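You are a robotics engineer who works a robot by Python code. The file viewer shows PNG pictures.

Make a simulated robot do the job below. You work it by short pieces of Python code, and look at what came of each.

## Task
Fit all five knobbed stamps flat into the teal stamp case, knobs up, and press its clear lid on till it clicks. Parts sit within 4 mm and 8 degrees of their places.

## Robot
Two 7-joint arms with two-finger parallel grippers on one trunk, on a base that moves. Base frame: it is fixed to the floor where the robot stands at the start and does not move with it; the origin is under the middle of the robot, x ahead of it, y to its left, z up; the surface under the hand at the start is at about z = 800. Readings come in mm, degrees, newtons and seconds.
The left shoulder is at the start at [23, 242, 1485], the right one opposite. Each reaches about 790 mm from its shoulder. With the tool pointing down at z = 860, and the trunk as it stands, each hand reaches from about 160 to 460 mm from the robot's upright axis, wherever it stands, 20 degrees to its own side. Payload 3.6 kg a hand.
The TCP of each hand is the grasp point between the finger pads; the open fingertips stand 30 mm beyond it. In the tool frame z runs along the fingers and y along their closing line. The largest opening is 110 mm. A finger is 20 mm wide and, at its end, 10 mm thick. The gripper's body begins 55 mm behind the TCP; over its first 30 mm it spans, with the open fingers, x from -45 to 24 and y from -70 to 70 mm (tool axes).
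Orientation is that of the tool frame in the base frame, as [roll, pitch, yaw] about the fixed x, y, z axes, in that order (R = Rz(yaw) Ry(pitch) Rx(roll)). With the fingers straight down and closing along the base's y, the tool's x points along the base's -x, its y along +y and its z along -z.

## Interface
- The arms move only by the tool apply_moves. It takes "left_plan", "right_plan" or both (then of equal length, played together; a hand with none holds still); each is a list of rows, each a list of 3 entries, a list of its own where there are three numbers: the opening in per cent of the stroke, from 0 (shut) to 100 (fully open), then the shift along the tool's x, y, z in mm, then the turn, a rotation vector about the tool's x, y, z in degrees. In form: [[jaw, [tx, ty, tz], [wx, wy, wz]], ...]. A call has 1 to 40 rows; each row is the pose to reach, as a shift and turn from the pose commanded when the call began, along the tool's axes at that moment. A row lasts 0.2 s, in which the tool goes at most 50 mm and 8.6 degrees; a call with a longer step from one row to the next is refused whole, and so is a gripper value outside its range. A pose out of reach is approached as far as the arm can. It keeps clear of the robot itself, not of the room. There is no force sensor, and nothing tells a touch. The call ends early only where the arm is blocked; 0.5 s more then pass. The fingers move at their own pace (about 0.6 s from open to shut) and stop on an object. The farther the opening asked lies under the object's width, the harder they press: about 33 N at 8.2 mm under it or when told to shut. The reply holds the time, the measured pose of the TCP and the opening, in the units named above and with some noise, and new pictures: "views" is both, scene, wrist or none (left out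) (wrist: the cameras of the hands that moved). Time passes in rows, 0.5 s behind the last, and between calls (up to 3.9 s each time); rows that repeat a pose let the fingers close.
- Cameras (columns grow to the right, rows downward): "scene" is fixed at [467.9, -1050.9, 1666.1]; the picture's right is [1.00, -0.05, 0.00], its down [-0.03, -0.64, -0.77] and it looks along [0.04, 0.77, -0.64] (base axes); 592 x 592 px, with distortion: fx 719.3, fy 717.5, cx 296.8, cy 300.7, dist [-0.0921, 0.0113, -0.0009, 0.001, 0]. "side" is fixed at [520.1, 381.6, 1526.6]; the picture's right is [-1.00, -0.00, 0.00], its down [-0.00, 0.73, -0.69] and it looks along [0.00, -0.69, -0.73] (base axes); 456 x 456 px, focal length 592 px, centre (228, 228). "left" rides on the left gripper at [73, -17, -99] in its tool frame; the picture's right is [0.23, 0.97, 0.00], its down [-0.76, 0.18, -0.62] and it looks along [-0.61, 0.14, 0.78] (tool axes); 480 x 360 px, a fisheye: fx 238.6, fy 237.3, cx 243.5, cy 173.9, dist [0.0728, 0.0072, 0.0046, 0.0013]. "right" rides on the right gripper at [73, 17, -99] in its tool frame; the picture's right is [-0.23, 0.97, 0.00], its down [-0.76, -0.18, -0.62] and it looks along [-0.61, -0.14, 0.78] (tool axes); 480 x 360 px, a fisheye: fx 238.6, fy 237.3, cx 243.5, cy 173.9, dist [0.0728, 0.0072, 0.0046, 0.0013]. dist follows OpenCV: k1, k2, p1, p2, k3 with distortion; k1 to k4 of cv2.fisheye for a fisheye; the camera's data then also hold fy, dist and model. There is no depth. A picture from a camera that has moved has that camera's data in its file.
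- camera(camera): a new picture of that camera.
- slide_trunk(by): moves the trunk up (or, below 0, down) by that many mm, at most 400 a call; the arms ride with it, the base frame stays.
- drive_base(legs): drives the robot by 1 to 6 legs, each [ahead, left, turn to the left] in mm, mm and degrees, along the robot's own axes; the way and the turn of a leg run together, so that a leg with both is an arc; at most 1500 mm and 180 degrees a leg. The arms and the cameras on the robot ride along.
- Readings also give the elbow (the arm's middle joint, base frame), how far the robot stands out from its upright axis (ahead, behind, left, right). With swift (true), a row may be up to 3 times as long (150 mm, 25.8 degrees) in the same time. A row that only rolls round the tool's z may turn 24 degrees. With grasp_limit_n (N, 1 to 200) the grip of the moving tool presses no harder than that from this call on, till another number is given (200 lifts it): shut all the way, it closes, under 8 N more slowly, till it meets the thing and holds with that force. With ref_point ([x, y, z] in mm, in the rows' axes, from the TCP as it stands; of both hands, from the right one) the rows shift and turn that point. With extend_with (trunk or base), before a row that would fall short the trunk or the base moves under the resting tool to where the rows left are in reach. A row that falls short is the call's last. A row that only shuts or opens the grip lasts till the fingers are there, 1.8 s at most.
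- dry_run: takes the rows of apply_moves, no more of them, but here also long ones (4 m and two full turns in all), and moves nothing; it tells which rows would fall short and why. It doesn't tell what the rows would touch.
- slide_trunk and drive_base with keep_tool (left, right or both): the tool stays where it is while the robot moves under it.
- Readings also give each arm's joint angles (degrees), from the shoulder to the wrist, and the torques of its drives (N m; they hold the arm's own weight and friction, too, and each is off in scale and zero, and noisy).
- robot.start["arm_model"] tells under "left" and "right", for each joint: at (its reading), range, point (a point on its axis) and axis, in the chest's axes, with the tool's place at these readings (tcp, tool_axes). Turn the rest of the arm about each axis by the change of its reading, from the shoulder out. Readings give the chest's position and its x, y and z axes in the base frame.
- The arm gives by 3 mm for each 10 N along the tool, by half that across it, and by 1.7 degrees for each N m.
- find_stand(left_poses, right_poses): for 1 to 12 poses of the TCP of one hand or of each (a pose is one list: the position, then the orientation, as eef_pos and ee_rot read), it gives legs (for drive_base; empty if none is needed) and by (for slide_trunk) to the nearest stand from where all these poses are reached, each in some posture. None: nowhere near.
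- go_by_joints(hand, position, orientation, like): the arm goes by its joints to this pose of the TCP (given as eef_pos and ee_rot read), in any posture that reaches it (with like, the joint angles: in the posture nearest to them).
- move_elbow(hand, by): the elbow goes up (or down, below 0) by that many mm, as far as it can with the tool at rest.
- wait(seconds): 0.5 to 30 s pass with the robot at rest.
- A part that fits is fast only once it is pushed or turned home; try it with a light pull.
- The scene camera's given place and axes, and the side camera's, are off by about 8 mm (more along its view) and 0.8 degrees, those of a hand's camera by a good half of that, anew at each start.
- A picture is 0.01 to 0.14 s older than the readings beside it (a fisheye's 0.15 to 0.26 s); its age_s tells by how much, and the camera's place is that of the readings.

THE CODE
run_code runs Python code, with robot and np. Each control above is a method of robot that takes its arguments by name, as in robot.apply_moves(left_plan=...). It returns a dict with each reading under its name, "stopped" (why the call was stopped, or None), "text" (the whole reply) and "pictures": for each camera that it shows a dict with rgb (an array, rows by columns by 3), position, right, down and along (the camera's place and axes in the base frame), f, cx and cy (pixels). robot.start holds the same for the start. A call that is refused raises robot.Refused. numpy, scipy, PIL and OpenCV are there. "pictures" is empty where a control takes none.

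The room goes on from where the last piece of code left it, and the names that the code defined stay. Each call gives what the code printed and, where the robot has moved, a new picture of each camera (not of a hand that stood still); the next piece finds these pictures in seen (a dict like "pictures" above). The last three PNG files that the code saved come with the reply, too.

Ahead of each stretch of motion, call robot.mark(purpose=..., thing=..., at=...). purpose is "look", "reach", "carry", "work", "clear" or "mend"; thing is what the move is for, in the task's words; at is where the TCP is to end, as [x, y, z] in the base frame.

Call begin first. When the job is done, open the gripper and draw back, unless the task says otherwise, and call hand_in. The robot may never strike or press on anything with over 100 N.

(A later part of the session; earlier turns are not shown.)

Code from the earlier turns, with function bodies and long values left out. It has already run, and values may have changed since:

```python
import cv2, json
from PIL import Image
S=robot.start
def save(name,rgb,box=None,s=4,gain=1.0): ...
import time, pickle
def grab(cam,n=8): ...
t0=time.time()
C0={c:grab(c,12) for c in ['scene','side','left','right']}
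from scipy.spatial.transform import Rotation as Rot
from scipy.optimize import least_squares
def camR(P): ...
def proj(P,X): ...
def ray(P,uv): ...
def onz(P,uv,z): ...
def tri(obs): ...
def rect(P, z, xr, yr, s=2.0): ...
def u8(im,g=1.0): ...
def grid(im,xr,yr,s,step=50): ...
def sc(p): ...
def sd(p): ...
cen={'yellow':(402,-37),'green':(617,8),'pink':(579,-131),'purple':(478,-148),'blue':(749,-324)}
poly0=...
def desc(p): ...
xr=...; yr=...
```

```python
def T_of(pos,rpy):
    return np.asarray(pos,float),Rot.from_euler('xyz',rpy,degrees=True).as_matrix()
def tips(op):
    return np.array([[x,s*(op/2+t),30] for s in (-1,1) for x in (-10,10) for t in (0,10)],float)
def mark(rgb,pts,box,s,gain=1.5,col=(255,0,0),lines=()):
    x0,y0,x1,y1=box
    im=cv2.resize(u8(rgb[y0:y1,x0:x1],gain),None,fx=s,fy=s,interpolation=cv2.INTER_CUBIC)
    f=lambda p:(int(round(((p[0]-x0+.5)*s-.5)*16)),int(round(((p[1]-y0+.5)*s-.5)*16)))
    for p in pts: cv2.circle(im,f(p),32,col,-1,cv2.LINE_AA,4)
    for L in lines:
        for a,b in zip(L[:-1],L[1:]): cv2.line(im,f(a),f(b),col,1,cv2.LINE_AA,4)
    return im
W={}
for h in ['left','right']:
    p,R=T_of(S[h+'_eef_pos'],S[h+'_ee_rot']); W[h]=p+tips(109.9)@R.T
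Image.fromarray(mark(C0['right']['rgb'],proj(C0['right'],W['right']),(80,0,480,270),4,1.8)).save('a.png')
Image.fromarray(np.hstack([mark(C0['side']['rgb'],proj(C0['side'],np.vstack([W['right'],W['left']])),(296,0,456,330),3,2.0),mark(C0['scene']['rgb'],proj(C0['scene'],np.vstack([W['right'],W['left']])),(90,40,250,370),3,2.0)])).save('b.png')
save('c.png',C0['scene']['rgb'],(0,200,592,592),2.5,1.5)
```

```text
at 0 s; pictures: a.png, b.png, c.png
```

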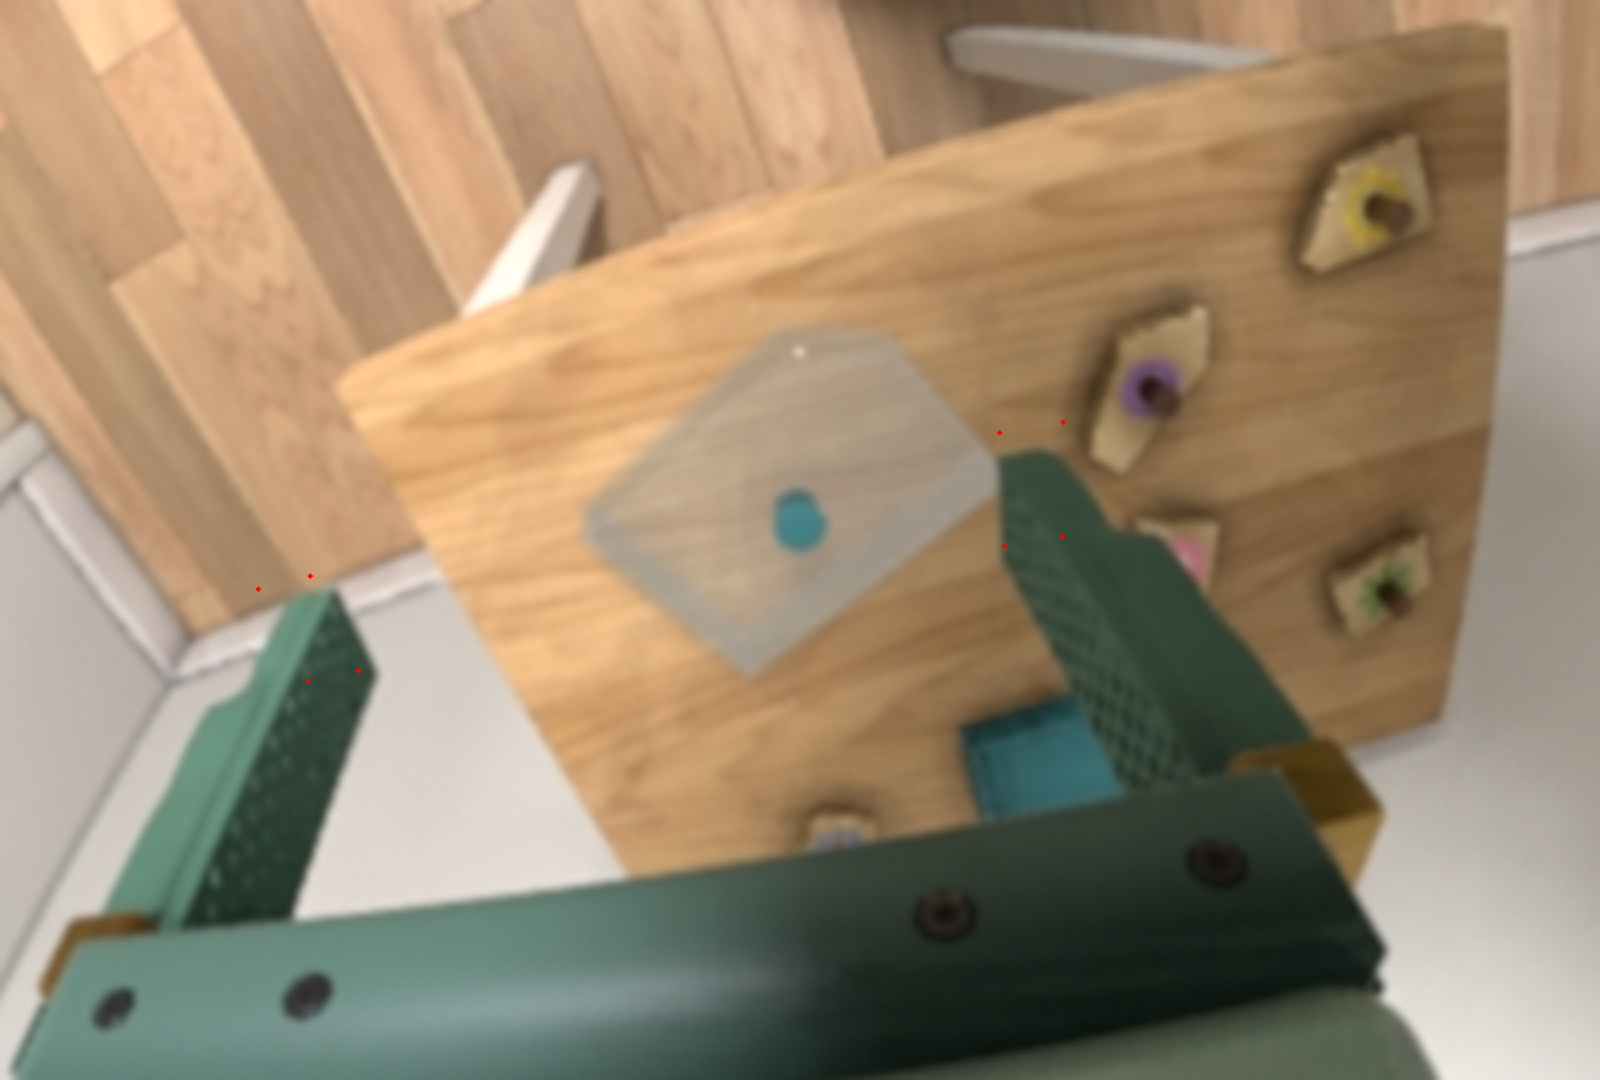

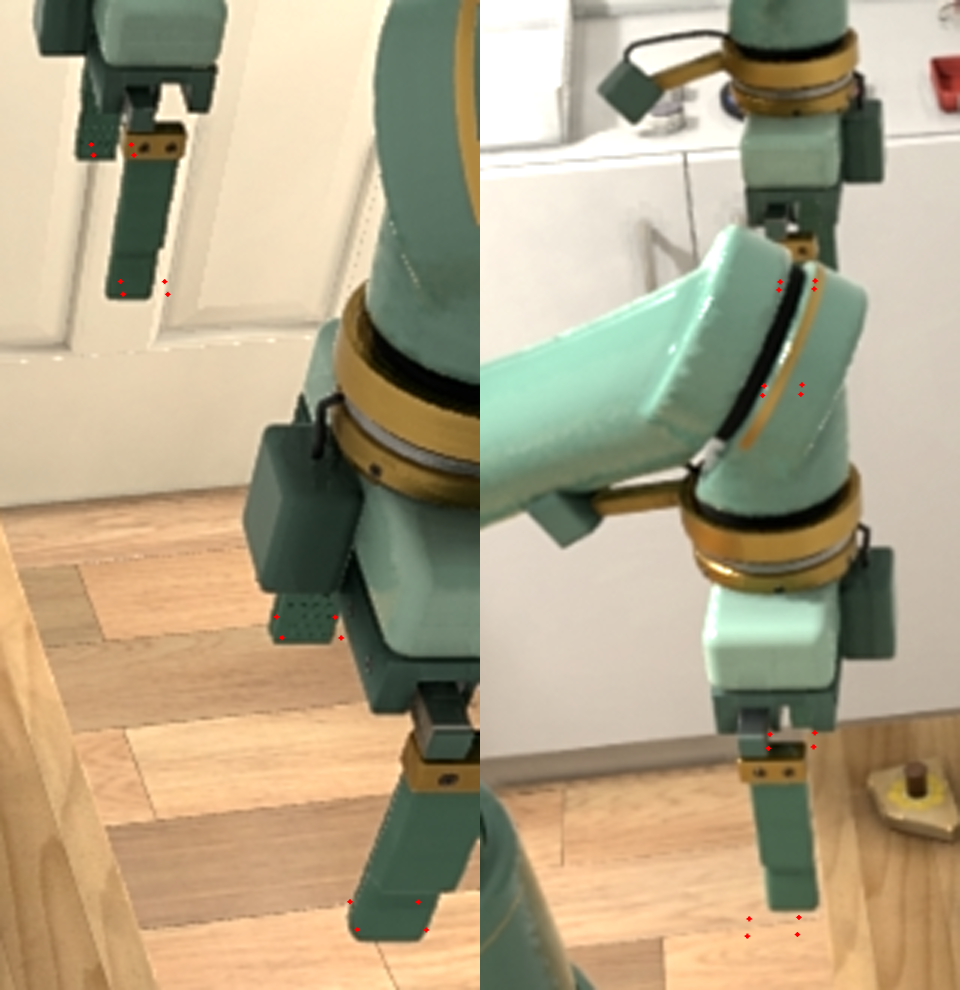

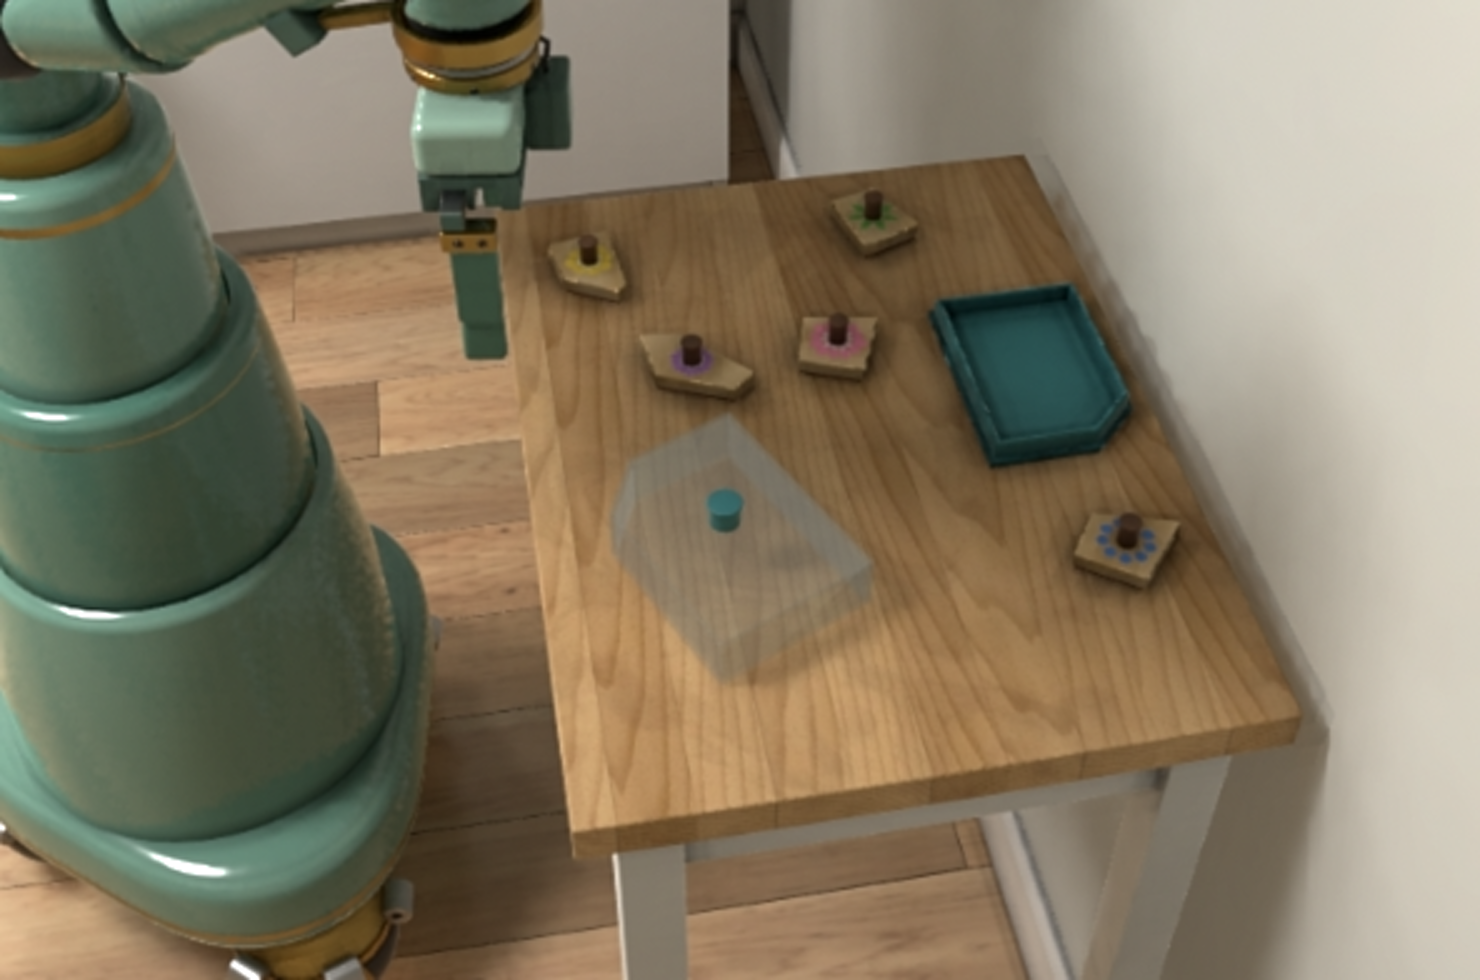

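```python
def px(p,x0,y0,s,ox=0,oy=0): return np.array([(p[0]-ox+.5)/s-.5+x0,(p[1]-oy+.5)/s-.5+y0])
OB=[]
def add(c,n,uv,sig=0.5): OB.append((c,n,np.asarray(uv,float),sig))
for n,p in dict(T00=(335,381),T01=(1508,25),T11=(1441,717),kyellow=(1397,216),kpurple=(1163,402),kgreen=(1397,603),klid=(800,524),purple0=(1205,305),purple4=(1207,360),purple3=(1122,474),purple2=(1090,458),purple1=(1122,337),yellow4=(1433,225),yellow3=(1318,273),yellow2=(1302,262),yellow1=(1338,168),green0=(1424,537),green3=(1431,583),green2=(1355,636),green1=(1335,583)).items(): add('right',n,px(p,80,0,4),0.6)
for n,p in dict(T01=(1033,65),T11=(957,760),kyellow=(810,213),kpurple=(557,328),kpink=(592,514),kgreen=(838,609),klid=(226,340),yellow4=(892,248),yellow3=(745,255),yellow2=(730,240),yellow1=(778,157),green0=(888,555),green3=(903,608),green2=(822,642),green1=(782,577),purple0=(630,255),purple4=(630,315),purple1=(541,261),pink0=(648,462),pink3=(645,551)).items(): add('left',n,px(p,0,20,4),0.6)
RV={'side':{'yellow':[(76,152),(143,345),(343,418),(376,378),(293,68)],'green':[(555,130),(672,412),(892,285),(727,58)],'pink':[(1090,115),(1060,332),(1285,392),(1355,115)],'purple':[(52,590),(103,785),(380,872),(450,792),(195,582)],'blue':[(633,597),(545,765),None,(913,638)]},
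'scene':{'yellow':[None,(153,308),(348,397),(385,352),(308,45)],'green':[(578,125),(678,400),(890,268),None],'pink':[(1088,93),(1057,312),(1283,373),(1352,106)],'purple':[(52,550),(104,760),(375,848),(442,757),None],'blue':[(604,585),(516,750),(726,865),(878,635)]}}
for c in RV:
    for i,(k,(x,y)) in enumerate(cen.items()):
        for j,p in enumerate(RV[c][k]):
            if p is None: continue
            X=[x-48+(p[0]-480*(i%3))/5,y+48-(p[1]-480*(i//3))/5,812]; add(c,k+str(j),proj(C0[c],X),0.4)
for n,a,b in [('kyellow',(136,137),(865,652)),('kpurple',(260,260),(688,455)),('kpink',(436,234),(477,486)),('kgreen',(478,85),(376,749)),('kblue',(785,475),(190,205)),('klid',(299,450),(644,180))]:
    add('scene',n,sc(a)); add('side',n,sd(b))
for n,p in dict(T00=(573,833),T10=(1300,711),T11=(1025,155)).items(): add('scene',n,px(p,0,200,2.5))
for n,p in dict(T10=(95,100),T00=(777,38),T01=(1056,858)).items(): add('side',n,sd(p))
for j,(a,b) in enumerate([((395,768),(405,312)),((785,710),(183,337)),((908,572),(78,415)),((688,138),(70,733)),((155,208),(430,688))]):
    add('scene','rim%d'%j,px(a,360,300,10),0.6); add('side','rim%d'%j,px(b,50,190,5),0.6)
for j,(a,b) in enumerate([((305,347),(315,452)),((186,404),(511,372)),((163,468),(538,265)),((298,634),(328,50)),((477,523),(62,170))]):
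    add('scene','lid%d'%j,sc(a),0.8); add('side','lid%d'%j,px(b,180,160,5),0.8)
FIX={}
def fx_(h,t):
    p,R=T_of(S[h+'_eef_pos'],S[h+'_ee_rot']); n=h+str(t); FIX[n]=p+R@np.array(t,float); return n
for t,p in [((10,-55,30),(333,590)),((-10,-55,30),(377,675)),((10,55,30),(1000,458)),((-10,55,30),(1003,560))]: add('right',fx_('right',t),px(p,80,0,4),1.0)
for t,p in [((10,-55,30),(610,348)),((-10,-55,30),(608,462))]: add('left',fx_('left',t),px(p,0,20,4),1.0)
for h,t,p in [('right',(-10,65,30),(107,298)),('right',(10,65,30),(151,298)),('right',(-10,-55,30),(77,159)),('left',(-10,65,30),(352,940)),('left',(10,65,30),(421,940)),('left',(-10,-55,30),(272,642)),('left',(10,-55,30),(334,642))]: add('side',fx_(h,t),px(p,296,0,3),1.0)
for t,p in [((10,-65,30),(768,909)),((-10,-65,30),(818,909))]: add('scene',fx_('right',t),px(p,90,40,3,480),1.0)
names=sorted({n for c,n,_,_ in OB if n not in FIX}); cams=['scene','side','left','right']
def grp(n):
    if n[0]=='T': return 'T'
    if n=='klid': return 'klid'
    if n[0]=='k': return 'k'
    if n.startswith('rim'): return 'rim'
    if n.startswith('lid'): return 'lid'
    return 'top'
G={'T':800,'top':813,'k':833,'klid':858,'rim':820,'lid':840}; gk=list(G)
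X0=[]
for n in names:
    c,_,uv,_=[o for o in OB if o[1]==n][0]; X0.append(onz(C0[c],uv,G[grp(n)])[0,:2])
def adj(P,d):
    Q=dict(P); R=camR(P)@Rot.from_rotvec(np.radians(d[3:6])).as_matrix().T
    Q['position']=np.asarray(P['position'])+d[:3]; Q['right'],Q['down'],Q['along']=R; return Q
def res(v,show=False):
    Cs={c:adj(C0[c],v[6*i:6*i+6]) for i,c in enumerate(cams)}; z=dict(zip(gk,v[24:30])); xy=v[30:].reshape(-1,2)
    Pt=dict(FIX); Pt.update({n:np.r_[xy[i],z[grp(n)]] for i,n in enumerate(names)})
    r=[(proj(Cs[c],Pt[n])-uv)/s for c,n,uv,s in OB]
    if show: return Cs,Pt,z,r
    pr=v[:24]/np.r_[[6,6,6,.6,.6,.6]*2,[3,3,3,.4,.4,.4]*2]
    return np.r_[np.ravel(r),pr,(z['T']-800)/5]
sol=least_squares(res,np.r_[np.zeros(24),list(G.values()),np.ravel(X0)],loss='soft_l1',f_scale=1.5)
CA,PT,Z,r=res(sol.x,True)
print(sol.x[:24].reshape(4,6).round(2)); print(Z)
for o,e in zip(OB,r):
    if np.linalg.norm(e)>1.8: print(o[0],o[1],(e*o[3]).round(1))
for n in names: print(n,PT[n].round(1))
poly={k:np.array([PT[k+str(j)][:2] for j in range(len(poly0[k]))]) for k in poly0}
for k in poly: print(k,desc(poly[k]))
print('rim',desc([PT['rim%d'%j][:2] for j in range(5)])); print('lid',desc([PT['lid%d'%j][:2] for j in range(5)])); print('table',desc([PT[n][:2] for n in ['T00','T10','T11','T01']]))
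```

```text
[[ -4.51 -12.12  -0.06  -0.06  -0.28   0.54]
 [  2.89  -7.29  -7.24  -0.18   0.57  -0.54]
 [ -0.45   2.76   2.06   0.11  -0.19  -0.09]
 [ -5.93  -0.72   3.76  -0.15  -0.18   0.23]]
{'T': np.float64(796.0466713606721), 'top': np.float64(810.2693149953953), 'k': np.float64(828.6149272326955), 'klid': np.float64(852.8480862672453), 'rim': np.float64(814.3473834926632), 'lid': np.float64(832.4516076765103)}
right purple2 [-0.4 -1.2]
left kgreen [0.4 1.6]
left yellow4 [-0.7 -0.9]
left yellow2 [ 0.5 -1.1]
left green1 [ 0.4 -1.1]
left purple4 [-0.5 -1. ]
left purple1 [1.2 0.2]
left pink0 [-0.1  1.9]
scene green0 [-0.9 -0.4]
scene kyellow [-0.3  1. ]
T00 [ 394.9 -516.4  796. ]
T01 [316.3  35.  796. ]
T10 [ 818.  -453.1  796. ]
T11 [741.2  95.3 796. ]
blue0 [ 719.2 -305.7  810.3]
blue1 [ 701.7 -339.1  810.3]
blue2 [ 744.1 -361.4  810.3]
blue3 [ 774.6 -314.4  810.3]
green0 [576.5  21.9 810.3]
green1 [598.9 -33.9 810.3]
green2 [642.1  -8.1 810.3]
green3 [610.3  36.4 810.3]
kblue [ 736.1 -329.2  828.6]
kgreen [607.1   0.9 828.6]
klid [ 485.1 -325.2  852.8]
kpink [ 569.8 -137.2  828.6]
kpurple [ 467.6 -156.1  828.6]
kyellow [393.5 -45.1 828.6]
lid0 [ 490.5 -232.2  832.5]
lid1 [ 426.7 -269.4  832.5]
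lid2 [ 414.9 -315.9  832.5]
lid3 [ 481.1 -424.   832.5]
lid4 [ 572.9 -359.3  832.5]
pink0 [ 547.6 -112.8  810.3]
pink1 [ 541.7 -156.3  810.3]
pink2 [ 586.6 -168.2  810.3]
pink3 [ 600.7 -113.3  810.3]
purple0 [ 431.8 -128.1  810.3]
purple1 [ 441.8 -168.6  810.3]
purple2 [ 496.8 -185.   810.3]
purple3 [ 510.3 -168.1  810.3]
purple4 [ 460.4 -126.6  810.3]
rim0 [ 667.1 -244.7  814.3]
rim1 [ 734.8 -233.9  814.3]
rim2 [ 761.8 -202.2  814.3]
rim3 [743.6 -88.2 814.3]
rim4 [ 644.6 -103.4  814.3]
yellow0 [361.9 -26.  810.3]
yellow1 [375.  -64.5 810.3]
yellow2 [414.8 -80.1 810.3]
yellow3 [421.6 -71.7 810.3]
yellow4 [405.3  -9.3 810.3]
yellow ('L', [40.7, 42.8, 10.8, 64.5, 46.6], 'ang', [92.1, 130.4, 107.3, 126.6, 83.6], 'dir', [-71.1, -21.5, 51.2, 104.6, -159.0], 'A', 2561)
green ('L', [60.1, 50.3, 54.8, 36.7], 'ang', [91.4, 81.1, 85.2, 102.3], 'dir', [-68.2, 30.8, 125.6, -156.7], 'A', 2476)
pink ('L', [43.8, 46.5, 56.6, 53.1], 'ang', [97.2, 97.1, 89.5, 76.2], 'dir', [-97.8, -14.8, 75.6, 179.5], 'A', 2470)
purple ('L', [41.8, 57.4, 21.6, 65.0, 28.6], 'ang', [79.2, 120.4, 112.2, 91.0, 137.3], 'dir', [-76.1, -16.6, 51.2, 140.3, -177.0], 'A', 2600)
blue ('L', [37.7, 47.9, 56.1, 56.0], 'ang', [108.8, 90.1, 95.1, 66.0], 'dir', [-117.7, -27.8, 57.1, 171.1], 'A', 2338)
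rim ('L', [68.6, 41.6, 115.5, 100.2, 143.1], 'ang', [90.0, 139.6, 130.4, 90.4, 89.7], 'dir', [9.1, 49.4, 99.1, -171.3, -81.0], 'A', 13881)
lid ('L', [73.9, 48.0, 126.8, 112.3, 151.5], 'ang', [92.7, 134.4, 134.4, 86.3, 92.2], 'dir', [-149.8, -104.1, -58.5, 35.2, 123.0], 'A', 16631)
table ('L', [427.8, 553.8, 429.2, 556.9], 'ang', [89.6, 90.5, 89.9, 90.0], 'dir', [8.5, 98.0, -171.9, -81.9], 'A', 237966)
at 0 s; pictures: none, as the robot has not moved
```

```python
def R2(a): a=np.radians(a); return np.array([[np.cos(a),-np.sin(a)],[np.sin(a),np.cos(a)]])
knob={k:PT['k'+k][:2].copy() for k in poly}
rim=np.array([PT['rim%d'%j][:2] for j in range(5)])
# edge i runs from vertex i to i+1 (CCW). case edges: 0:-y wall,1:chamfer,2:+x wall,3:+y wall,4:-x wall
WALLS=[('purple',3,0),('purple',4,1),('purple',2,4),('yellow',2,1),('yellow',3,2),('pink',1,2),('pink',2,3),('green',3,3),('green',0,4),('blue',2,4)]
PAIRS=[('purple',0,'yellow',1),('yellow',4,'pink',0),('pink',3,'green',2),('green',1,'blue',1),('blue',0,'yellow',0),('blue',3,'purple',1)]
def edge(p,i): return p[i],p[(i+1)%len(p)]
def outd(p,i,q):
    a,b=edge(p,i); e=(b-a)/np.linalg.norm(b-a); return (np.asarray(q)-a)@np.array([e[1],-e[0]])
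order=list(poly)
def placed(v): return {k:(poly[k]-knob[k])@R2(v[3*i+2]).T+v[3*i:3*i+2] for i,k in enumerate(order)}
def tres(v):
    Q=placed(v); r=[]
    for k,i,w in WALLS: r+=list(outd(rim,w,np.array(edge(Q[k],i)))+v[15])
    for a,i,b,j in PAIRS: r+=list((outd(Q[a],i,np.array(edge(Q[b],j)))-v[16])*.7)+list((outd(Q[b],j,np.array(edge(Q[a],i)))-v[16])*.7)
    return np.array(r)
v0=np.r_[730,-180,-6, 672,-130,-14, 720,-120,113, 700,-220,-131, 680,-180,-138, 3,1.5]
ts=least_squares(tres,v0); print(order,ts.x.round(1),tres(ts.x).round(1))
Q=placed(ts.x)
xr=(620,790);yr=(-270,-60); s=4
im=u8(rect(CA['side'],814.3,xr,yr,s),1.8).copy()
f=lambda p:np.round(np.c_[(p[:,0]-xr[0])*s,(yr[1]-p[:,1])*s]).astype(np.int32)
col={'yellow':(255,255,0),'green':(0,255,0),'pink':(255,130,200),'purple':(190,90,255),'blue':(90,140,255)}
for i,k in enumerate(order):
    cv2.polylines(im,[f(Q[k])],True,col[k],1,cv2.LINE_AA); cv2.circle(im,tuple(f(ts.x[None,3*i:3*i+2])[0].tolist()),28,col[k],1)
Image.fromarray(im).save('a.png')
nW=np.array([np.cos(np.radians(8.2)),np.sin(np.radians(8.2))])
print('table far edge',PT['T10'][:2]@nW,PT['T11'][:2]@nW,'knobs',{k:round(ts.x[3*i:3*i+2]@nW) for i,k in enumerate(order)},'blue',knob['blue']@nW)
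save('b.png',C0['scene']['rgb'],(370,500,480,592),8,2.2)
save('c.png',C0['left']['rgb'],(240,0,480,140),5,1.6)
```

```text
['yellow', 'green', 'pink', 'purple', 'blue'] [ 733.4 -171.9   -5.1  673.6 -133.9  -13.9  719.2 -119.3  113.1  706.8
 -217.  -131.1  685.1 -183.1 -137.7    3.1    0. ] [ 0.3  0.2  0.6 -0.6  0.5  0.1 -0.6  0.1  0.5  0.1 -0.5  0.1  0.1  0.
  0.2 -0.3 -0.8  0.3  0.  -0.3 -0.4 -0.1 -0.1 -0.4  0.  -0.2 -0.2  0.1
  0.5 -0.2 -0.2  0.4  0.8 -0.6 -0.7  0.8  0.3 -0.2 -0.2  0.3  0.4 -0.3
 -0.3  0.4]
table far edge 744.9836413749865 747.21221234322 knobs {'yellow': 701, 'green': 648, 'pink': 695, 'purple': 669, 'blue': 652} blue 681.5810328537588
at 0 s; pictures: a.png, b.png, c.png
```

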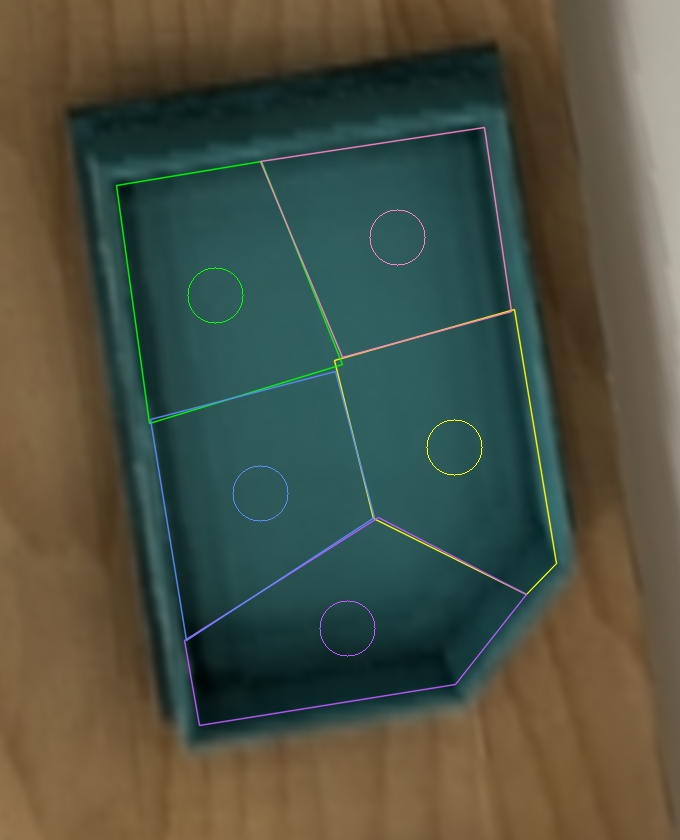

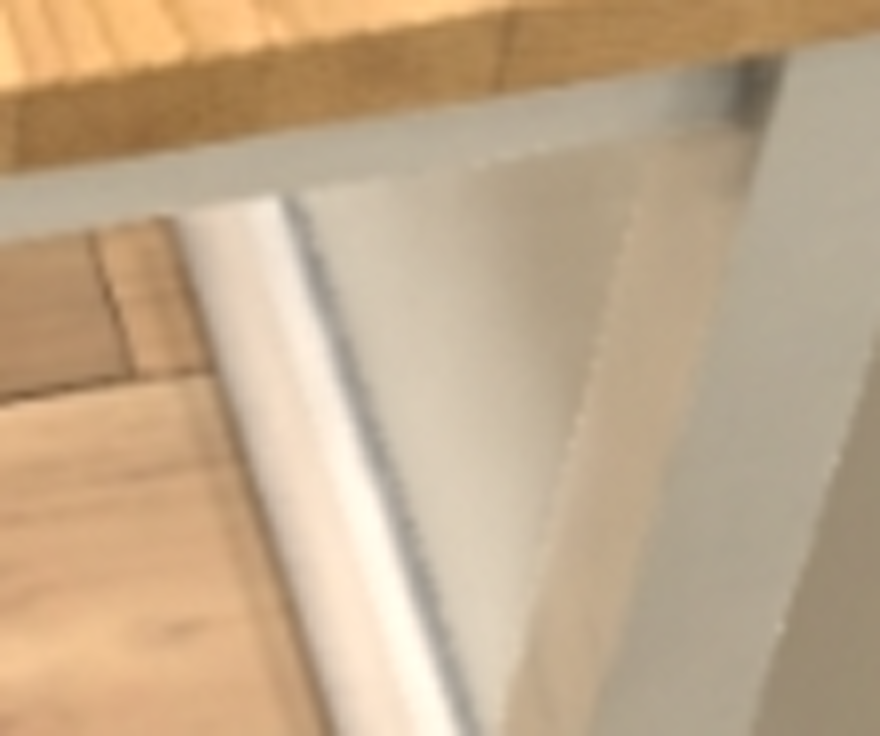

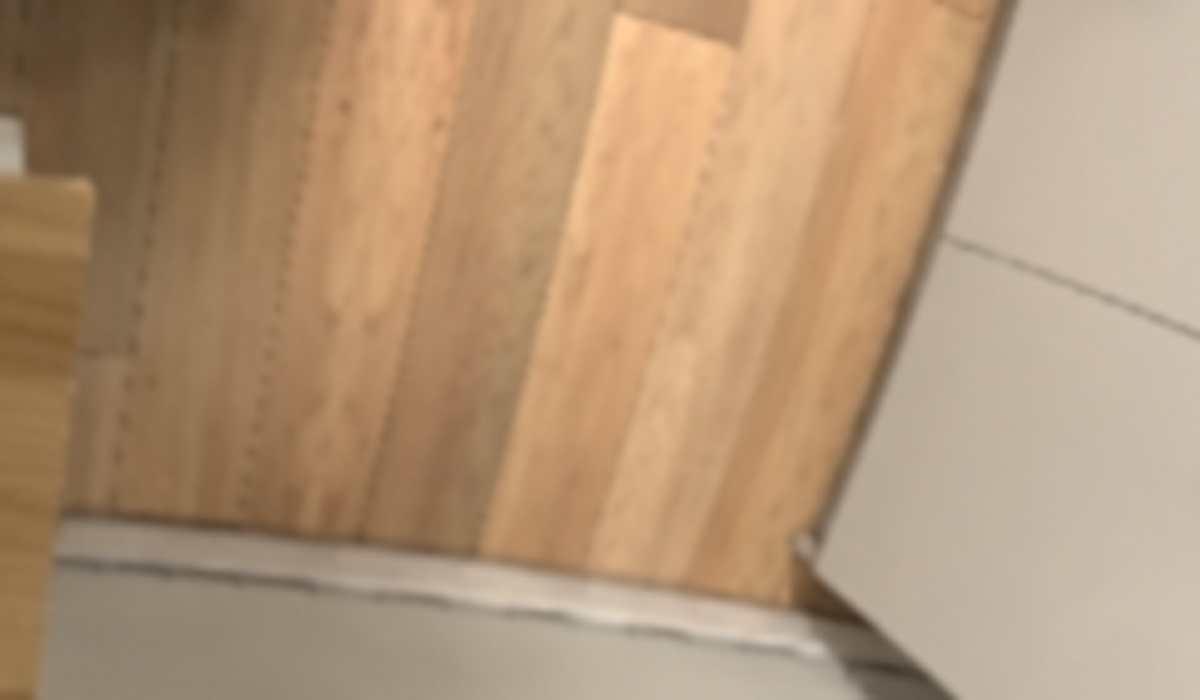

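```python
for c,p,z in [('scene',px((178,222),370,500,8),0),('scene',px((335,730),370,500,8),0),('left',px((65,515),240,0,5),0),('left',px((790,607),240,0,5),0),('right',px((180,660),80,0,4),0),('right',px((1510,220),80,0,4),0)]:
    X=onz(CA[c],p,z)[0]; print(c,X.round(),(X[:2]@nW).round())
for zz in (70,90,110):
  print(zz,[ (onz(CA[c],p,zz)[0][:2]@nW).round() for c,p in [('scene',px((292,200),370,500,8)),('scene',px((470,730),370,500,8)),('left',px((60,560),240,0,5)),('left',px((790,655),240,0,5))]])
# base outline
for p in [(432,620),(385,535),(420,780),(440,632)]:
    print(p,[onz(CA['scene'],px(p,0,200,2.5),z)[0].round() for z in (100,200,300)])
tgt={k:ts.x[3*i:3*i+3].copy() for i,k in enumerate(order)}
def pose(xy,z,th): return [float(xy[0]),float(xy[1]),float(z),180.,0.,float((180+th+180)%360-180)]
PL={'yellow':8,'green':8,'pink':8,'purple':-20,'blue':8+tgt['blue'][2]}
R_=[]
for k in order:
    R_+= [pose(knob[k],845,PL[k]-tgt[k][2]),pose(tgt[k][:2],850,PL[k])]
R_+=[pose(PT['klid'],865,8-157),pose((703,-165),870,8)]
print(np.round(R_))
print(robot.find_stand(right_poses=R_))
print(robot.find_stand(left_poses=R_))
```

```text
scene [764. -15.   0.] 754.0
scene [ 788. -198.    0.] 752.0
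left [740. 160.   0.] 755.0
left [ 604. 1071.    0.] 751.0
right [  974. -1315.     0.] 776.0
right [644. 825.   0.] 755.0
70 [np.float64(773.0), np.float64(772.0), np.float64(779.0), np.float64(785.0)]
90 [np.float64(767.0), np.float64(766.0), np.float64(770.0), np.float64(777.0)]
110 [np.float64(761.0), np.float64(761.0), np.float64(761.0), np.float64(768.0)]
(432, 620) [array([179., 192., 100.]), array([197., 111., 200.]), array([215.,  31., 300.])]
(385, 535) [array([114., 317., 100.]), array([136., 229., 200.]), array([158., 140., 300.])]
(420, 780) [array([185., -14., 100.]), array([203., -81., 200.]), array([ 220., -148.,  300.])]
(440, 632) [array([189., 175., 100.]), array([207.,  96., 200.]), array([224.,  17., 300.])]
[[ 393.  -45.  845.  180.    0. -167.]
 [ 733. -172.  850.  180.    0. -172.]
 [ 607.    1.  845.  180.    0. -158.]
 [ 674. -134.  850.  180.    0. -172.]
 [ 570. -137.  845.  180.    0.   75.]
 [ 719. -119.  850.  180.    0. -172.]
 [ 468. -156.  845.  180.    0.  -69.]
 [ 707. -217.  850.  180.    0.  160.]
 [ 736. -329.  845.  180.    0. -172.]
 [ 685. -183.  850.  180.    0.   50.]
 [ 485. -325.  865.  180.    0.   31.]
 [ 703. -165.  870.  180.    0. -172.]]
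{'stopped': None, 'text': 'legs: [[75.0, -75.0, 0.0], [0.0, 0.0, 30.0]]\nby: -300.0', 'legs': [[75.0, -75.0, 0.0], [0.0, 0.0, 30.0]], 'by': -300.0, 'pictures': {}}
{'stopped': None, 'text': 'legs: [[150.0, -225.0, 0.0], [0.0, 0.0, -60.0]]\nby: -200.0', 'legs': [[150.0, -225.0, 0.0], [0.0, 0.0, -60.0]], 'by': -200.0, 'pictures': {}}
at 0 s; pictures: scene, side
```

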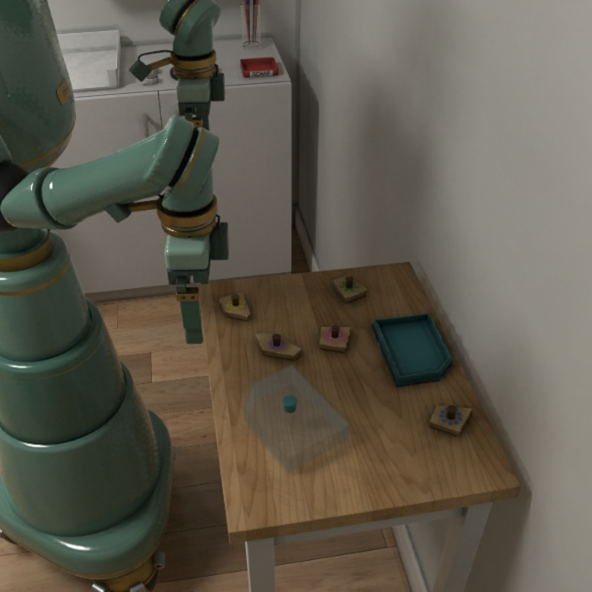

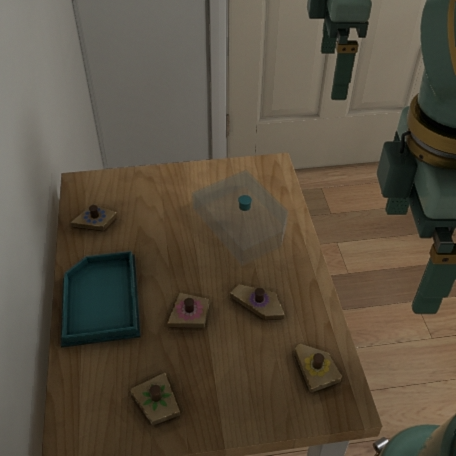

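```python
def intool(P,p,R):
    Q=dict(P); Q['position']=R.T@(np.asarray(P['position'])-p); Q['right'],Q['down'],Q['along']=camR(P)@R; return Q
pR,RR=T_of(S['right_eef_pos'],S['right_ee_rot'])
CT=intool(CA['right'],pR,RR); print(CT['position'])
for p in [(75,940),(1285,770),(1340,742)]:
    print(p,onz(CT,px(p,80,0,4),-55).round(1),onz(CT,px(p,80,0,4),-48).round(1))
def onax(P,uv,ax,val):
    d=ray(P,uv)[0]; p=np.asarray(P['position']); return p+d*(val-p[ax])/d[ax]
for p in [(12,1075),(1387,950),(945,915),(1217,863),(307,996),(113,1008)]: print(p,onax(CT,px(p,80,0,4),0,20).round(1))
for p in [(463,320),(455,290),(62,345),(80,295)]: print(p,onax(CT,p,0,18).round(1))
# floor-level map of scene & wrist cams
xr=(-100,600);yr=(-600,400)
Image.fromarray(np.hstack([grid(u8(rect(CA['scene'],z,xr,yr,1),1.6),xr,yr,1,100) for z in (200,)]+[grid(u8(rect(CA['right'],0,xr,yr,1),1.6),xr,yr,1,100)])).save('a.png')
im=u8(C0['scene']['rgb'],1.5).copy()
a=np.linspace(0,2*np.pi,100)
L=[proj(CA['scene'],np.c_[r*np.cos(a),r*np.sin(a),np.full(100,z)]) for r,z in [(281,200),(200,300),(170,550),(140,800),(110,1000)]]
Image.fromarray(mark(im,[],(0,200,330,592),3,1.0,lines=L)).save('b.png')
print('leg', onz(CA['right'],px((950,35),80,0,4),0),onz(CA['right'],px((950,68),80,0,4),0),onz(CA['left'],px((945,14),0,20,4),0),onz(CA['left'],px((977,14),0,20,4),0))
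```

```text
[  78.63075936   16.38225131 -102.75595473]
(75, 940) [[ 24.6 -52.1 -55. ]] [[ 16.7 -62.2 -48. ]]
(1285, 770) [[ 23.2  54.  -55. ]] [[ 15.1  59.5 -48. ]]
(1340, 742) [[ 25.1  58.5 -55. ]] [[ 17.2  64.7 -48. ]]
(12, 1075) [ 20.  -57.9 -67. ]
(1387, 950) [ 20.   55.4 -70.8]
(945, 915) [ 20.   25.  -59.9]
(1217, 863) [ 20.   46.4 -60. ]
(307, 996) [ 20.  -27.1 -59.9]
(113, 1008) [ 20.  -48.5 -59.8]
(463, 320) [ 18.   54.9 -94.5]
(455, 290) [ 18.   56.7 -86.8]
(62, 345) [ 18.  -55.4 -94.8]
(80, 295) [ 18.  -55.8 -76.8]
leg [[349.81962273 -11.24511294   0.        ]] [[387.99429868 -16.06285879   0.        ]] [[352.79781223 -17.66705527   0.        ]] [[344.43585871  19.17987535   0.        ]]
at 0 s; pictures: a.png, b.png
```

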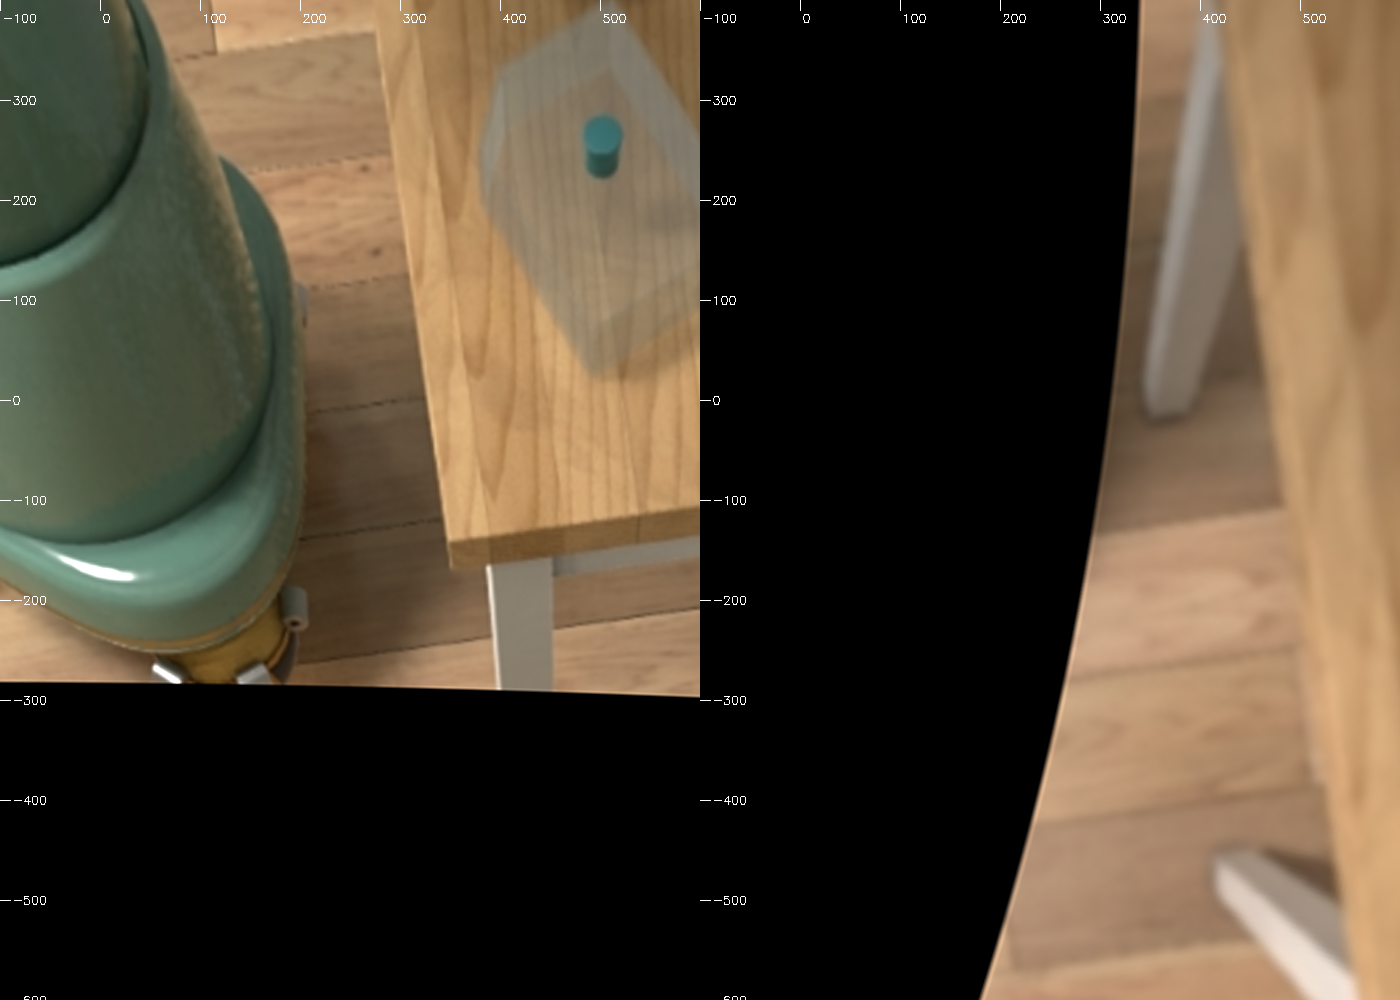

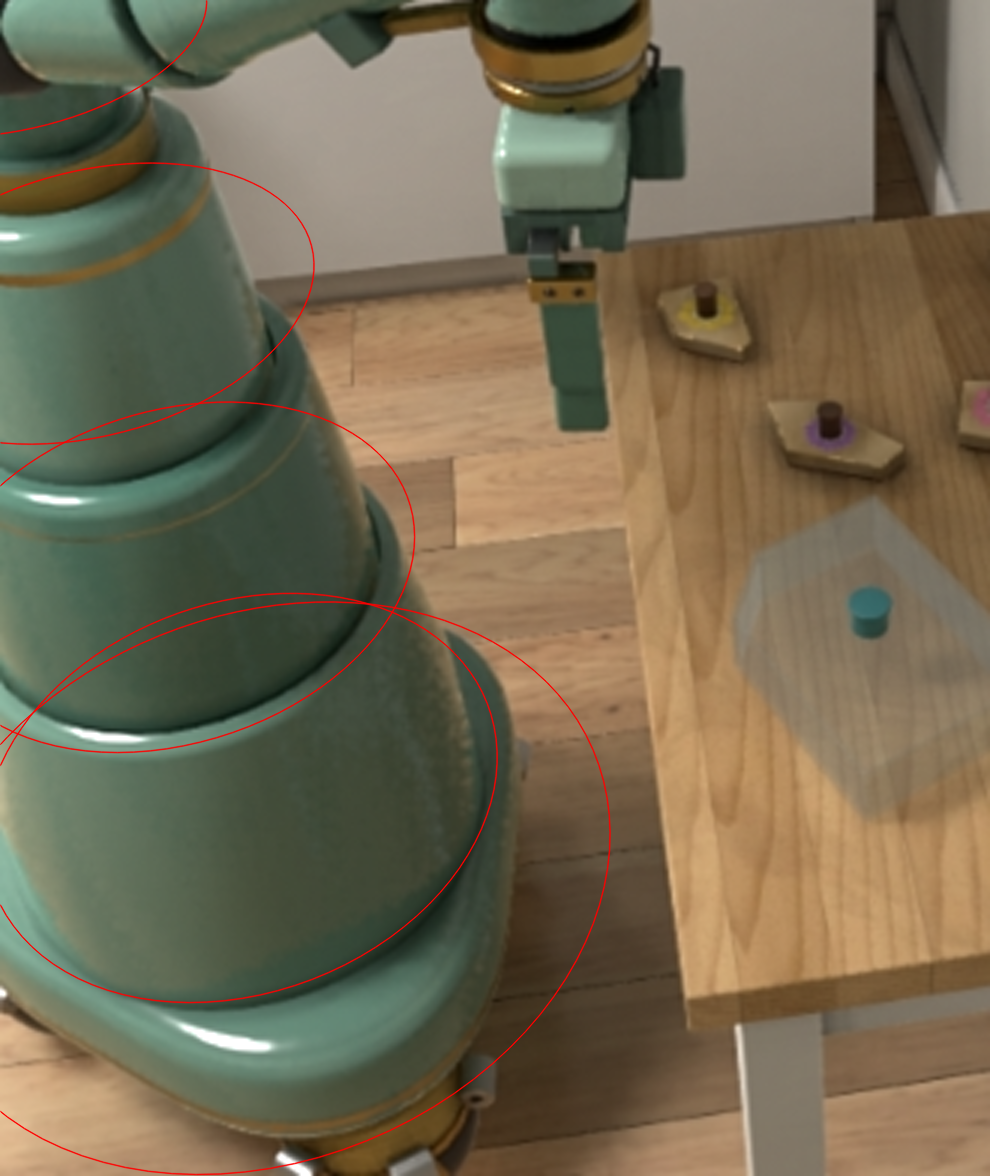

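```python
AM=S['arm_model']['right']; q0=np.array(AM['at']); RNG=np.array(AM['range'])
def fk(q,M=AM):
    R=np.eye(3); t=np.zeros(3); pts=[]
    for i in range(7):
        a=np.array(M['axis'][i]); a=a/np.linalg.norm(a); p=np.array(M['point'][i]); pts.append(R@p+t)
        Ri=Rot.from_rotvec(a*np.radians(q[i]-M['at'][i])).as_matrix()
        t=R@(p-Ri@p)+t; R=R@Ri
    return R@np.array(M['tcp'])+t, R@np.array(M['tool_axes']).T, np.array(pts)
def Rz(a): return Rot.from_euler('z',a,degrees=True).as_matrix()
def Rt(th): return Rz(th)@np.diag([-1.,1,-1])
def swivel(pts):
    s,e,w=pts[1],pts[3],pts[5]; u=(w-s)/np.linalg.norm(w-s); d=np.array([0,0,-1.]); d-=u*(u@d); d/=np.linalg.norm(d); o=np.cross(d,u)
    return np.degrees(np.arctan2((e-s)@o,(e-s)@d))
def ik(p,R,sw,qi):
    def f(q):
        a,B,pts=fk(q); return np.r_[a-p,Rot.from_matrix(B@R.T).as_rotvec()*200,(swivel(pts)-sw)*1]
    s=least_squares(f,qi,max_nfev=60); return s.x,np.linalg.norm(s.fun)
print('swivel now',swivel(fk(q0)[2]))
PTS={'green':knob['green'],'yellow':knob['yellow'],'pink':knob['pink'],'purple':knob['purple'],'blue':knob['blue'],'lid':PT['klid'][:2],'Cy':tgt['yellow'][:2],'Cp':tgt['pink'][:2],'Cu':tgt['purple'][:2]}
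def test(bx,by_,h,dz,sws=(0,25,50)):
    Rc=Rz(h)@np.array(S['chest axes']).T; c=np.array([bx,by_,1484.6+dz])+Rz(h)@[4.7,0,0]
    for k,xy in PTS.items():
        out=[]
        for sw in sws:
            q,e=ik(Rc.T@(np.r_[xy,845]-c),Rc.T@Rt(90),sw,np.array([40,5,10,70,130,110,60.]))
            out.append('%s e%.0f yaw[%d,%d]'%(q[:6].round().astype(int).tolist(),e,90+q[6]-172,90+q[6]+172))
        print(k,' | '.join(out))
for st in [(100,-150,45,-170),(100,-120,35,-220),(110,-130,30,-280)]:
    print(st); test(*st)
```

```text
swivel now -2.6375050764885555
(100, -150, 45, -170)
green [24, 1, 1, 71, 141, 116] e0 yaw[12,356] | [26, 14, -20, 71, 164, 112] e0 yaw[29,373] | [34, 26, -43, 71, 189, 102] e0 yaw[47,391]
yellow [-6, 2, -22, 109, 134, 128] e0 yaw[29,373] | [4, 19, -40, 109, 60, 237] e0 yaw[-40,303] | [21, 32, -63, 109, 177, 110] e0 yaw[80,424]
pink [2, 1, 14, 100, 135, 128] e0 yaw[-6,337] | [0, 19, -2, 100, 157, 122] e0 yaw[16,360] | [5, 37, -21, 100, 181, 109] e0 yaw[41,385]
purple [-15, -1, 5, 117, 135, 127] e0 yaw[2,346] | [-14, 19, -9, 117, 58, 238] e0 yaw[-68,275] | [-7, 39, -27, 117, 174, 109] e0 yaw[54,398]
blue [18, 19, 45, 69, 142, 115] e0 yaw[-33,310] | [9, 30, 28, 69, 165, 111] e0 yaw[-16,327] | [4, 42, 10, 69, 190, 101] e0 yaw[0,344]
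lid [-14, -17, 49, 122, 44, 236] e0 yaw[-134,209] | [-28, -1, 33, 122, 55, 241] e0 yaw[-114,229] | [-38, 18, 21, 122, 172, 108] e0 yaw[11,355]
Cy [26, 13, 25, 63, 144, 112] e0 yaw[-11,332] | [23, 25, 5, 63, 167, 108] e0 yaw[3,347] | [24, 38, -18, 63, 191, 99] e0 yaw[19,363]
Cp [28, 11, 19, 61, 144, 111] e0 yaw[-4,339] | [27, 23, -2, 61, 167, 108] e0 yaw[9,353] | [30, 35, -26, 61, 192, 98] e0 yaw[25,369]
Cu [18, 11, 31, 75, 140, 118] e0 yaw[-20,323] | [12, 25, 13, 75, 163, 114] e0 yaw[-2,341] | [11, 40, -7, 75, 188, 103] e0 yaw[16,360]
(100, -120, 35, -220)
green [29, -3, -5, 73, 135, 127] e0 yaw[3,347] | [33, 11, -26, 73, 160, 122] e0 yaw[22,366] | [42, 22, -49, 73, 188, 110] e0 yaw[41,385]
yellow [-2, 1, -27, 115, 120, 148] e0 yaw[10,354] | [10, 18, -44, 115, 74, 221] e0 yaw[-33,310] | [28, 29, -66, 115, 176, 121] e0 yaw[70,414]
pink [9, 1, 7, 103, 123, 144] e0 yaw[-20,323] | [9, 20, -10, 103, 151, 136] e0 yaw[5,349] | [16, 37, -30, 103, 180, 119] e0 yaw[34,378]
purple [-9, 0, 0, 122, 60, 213] e0 yaw[-77,266] | [-6, 21, -14, 122, 73, 221] e0 yaw[-59,284] | [4, 40, -33, 122, 173, 122] e0 yaw[45,389]
blue [26, 19, 33, 68, 137, 124] e0 yaw[-38,305] | [20, 31, 15, 68, 162, 119] e0 yaw[-21,322] | [19, 45, -6, 68, 189, 108] e0 yaw[-3,340]
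lid [-11, -9, 39, 126, 59, 214] e0 yaw[-118,225] | [-23, 9, 26, 126, 71, 222] e0 yaw[-100,243] | [-31, 29, 16, 126, 172, 121] e0 yaw[6,350]
Cy [34, 11, 16, 62, 139, 120] e0 yaw[-17,326] | [33, 23, -5, 62, 164, 116] e0 yaw[-2,341] | [37, 35, -29, 62, 191, 106] e0 yaw[14,358]
Cp [36, 8, 11, 61, 139, 120] e0 yaw[-10,333] | [36, 20, -11, 61, 164, 116] e0 yaw[4,348] | [41, 31, -35, 61, 191, 105] e0 yaw[20,364]
Cu [26, 11, 21, 75, 134, 128] e0 yaw[-26,317] | [23, 25, 2, 75, 160, 123] e0 yaw[-8,335] | [25, 40, -20, 75, 187, 111] e0 yaw[12,356]
(110, -130, 30, -280)
green [35, -7, -10, 75, 125, 141] e0 yaw[-4,339] | [40, 6, -31, 75, 154, 135] e0 yaw[16,360] | [50, 17, -53, 75, 186, 120] e0 yaw[38,382]
yellow [3, -3, -33, 119, 89, 180] e13 yaw[-19,324] | [19, 12, -48, 118, 106, 189] e0 yaw[-2,341] | [37, 23, -68, 118, 174, 136] e0 yaw[65,409]
pink [15, 0, -1, 106, 90, 180] e4 yaw[-51,292] | [18, 19, -17, 106, 136, 158] e0 yaw[-7,336] | [28, 36, -38, 106, 178, 132] e0 yaw[31,375]
purple [-4, 0, -8, 127, 90, 180] e15 yaw[-43,300] | [5, 21, -23, 126, 115, 180] e1 yaw[-16,327] | [18, 39, -42, 126, 171, 137] e0 yaw[42,386]
blue [32, 17, 25, 74, 125, 141] e0 yaw[-46,297] | [27, 31, 7, 74, 155, 135] e0 yaw[-26,317] | [28, 45, -15, 74, 186, 120] e0 yaw[-3,340]
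lid [-10, -5, 29, 135, 90, 180] e14 yaw[-80,263] | [-17, 17, 18, 134, 114, 180] e1 yaw[-53,290] | [-22, 38, 10, 134, 93, 222] e0 yaw[-69,274]
Cy [39, 8, 9, 67, 130, 135] e0 yaw[-24,319] | [40, 21, -12, 67, 158, 130] e0 yaw[-6,337] | [46, 33, -36, 67, 188, 117] e0 yaw[12,356]
Cp [41, 4, 5, 64, 131, 133] e0 yaw[-17,326] | [43, 17, -17, 64, 158, 128] e0 yaw[0,344] | [49, 28, -41, 64, 188, 116] e0 yaw[18,362]
Cu [31, 9, 14, 80, 122, 146] e0 yaw[-36,307] | [30, 24, -6, 80, 152, 138] e0 yaw[-13,330] | [35, 39, -28, 80, 185, 122] e0 yaw[10,354]
at 0 s; pictures: none, as the robot has not moved
```

```python
def grab(cam,n=8):
    ims=[];Ps=[]
    for i in range(n):
        P=robot.camera(camera=cam)['pictures'][cam]; ims.append(P['rgb'].astype(np.float32)); Ps.append(P)
    Q=dict(Ps[-1]); Q['rgb']=np.mean(ims,0)
    for k in ['position','right','down','along']: Q[k]=np.mean([p[k] for p in Ps],0)
    Q['psd']=np.std([p['position'] for p in Ps],0); Q['asd']=np.degrees(np.std([p['along'] for p in Ps],0))
    return Q
g=grab('right',6); print(g['position'],g['psd'],g['asd']); print(intool(g,pR,RR)['position'],camR(intool(g,pR,RR)))
g['op']=109.9; V=[g]
robot.mark(purpose='reach',thing='pink stamp',at=[602,-122,1099])
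r=robot.drive_base(legs=[[49,-128,42]])
print(r['text'])
```

```text
[ 293.7 -342.  1197.9] [0.00000000e+00 0.00000000e+00 2.27373675e-13] [0.00000000e+00 0.00000000e+00 6.36110936e-15]
[ 72.7  17.1 -99. ] [[-0.22658974  0.97398929 -0.00140037]
 [-0.76133818 -0.17801476 -0.62343799]
 [-0.60747121 -0.1401985   0.78187154]]
t: 2.4
left_eef_pos: [339.8, 142.4, 1135.0]
left_ee_rot: [179.9, 0.1, -138.0]
left_opening: 109.8
left_joint angles: [59.2, 15.4, -84.3, 100.5, 97.0, -112.9, 120.0]
left_joint torques: [12.67, -1.82, 4.58, 4.12, -0.08, -0.02, 0.27]
left_elbow: [105.5, 313.2, 1328.7]
right_eef_pos: [602.2, -123.4, 1100.7]
right_ee_rot: [179.9, 0.0, -138.0]
right_opening: 109.9
right_joint angles: [12.4, 2.1, 20.0, 104.7, 108.1, 158.9, 89.4]
right_joint torques: [9.67, 2.05, 0.27, 6.36, 0.08, -0.09, 0.05]
right_elbow: [349.1, -218.5, 1186.9]
trunk travel left (down, up): [-599.0, 165.0]
robot x, y, heading: [92.7, -105.5, 41.8]
stands out: [412.0, 310.0, 351.0, 429.0]
chest position: [90.1, -99.2, 1484.2]
chest axes: [[0.7435, 0.6687, -0.007], [-0.6687, 0.7436, 0.0001], [0.0053, 0.0046, 1.0]]
at 2 s; pictures: scene, right, left, side
```

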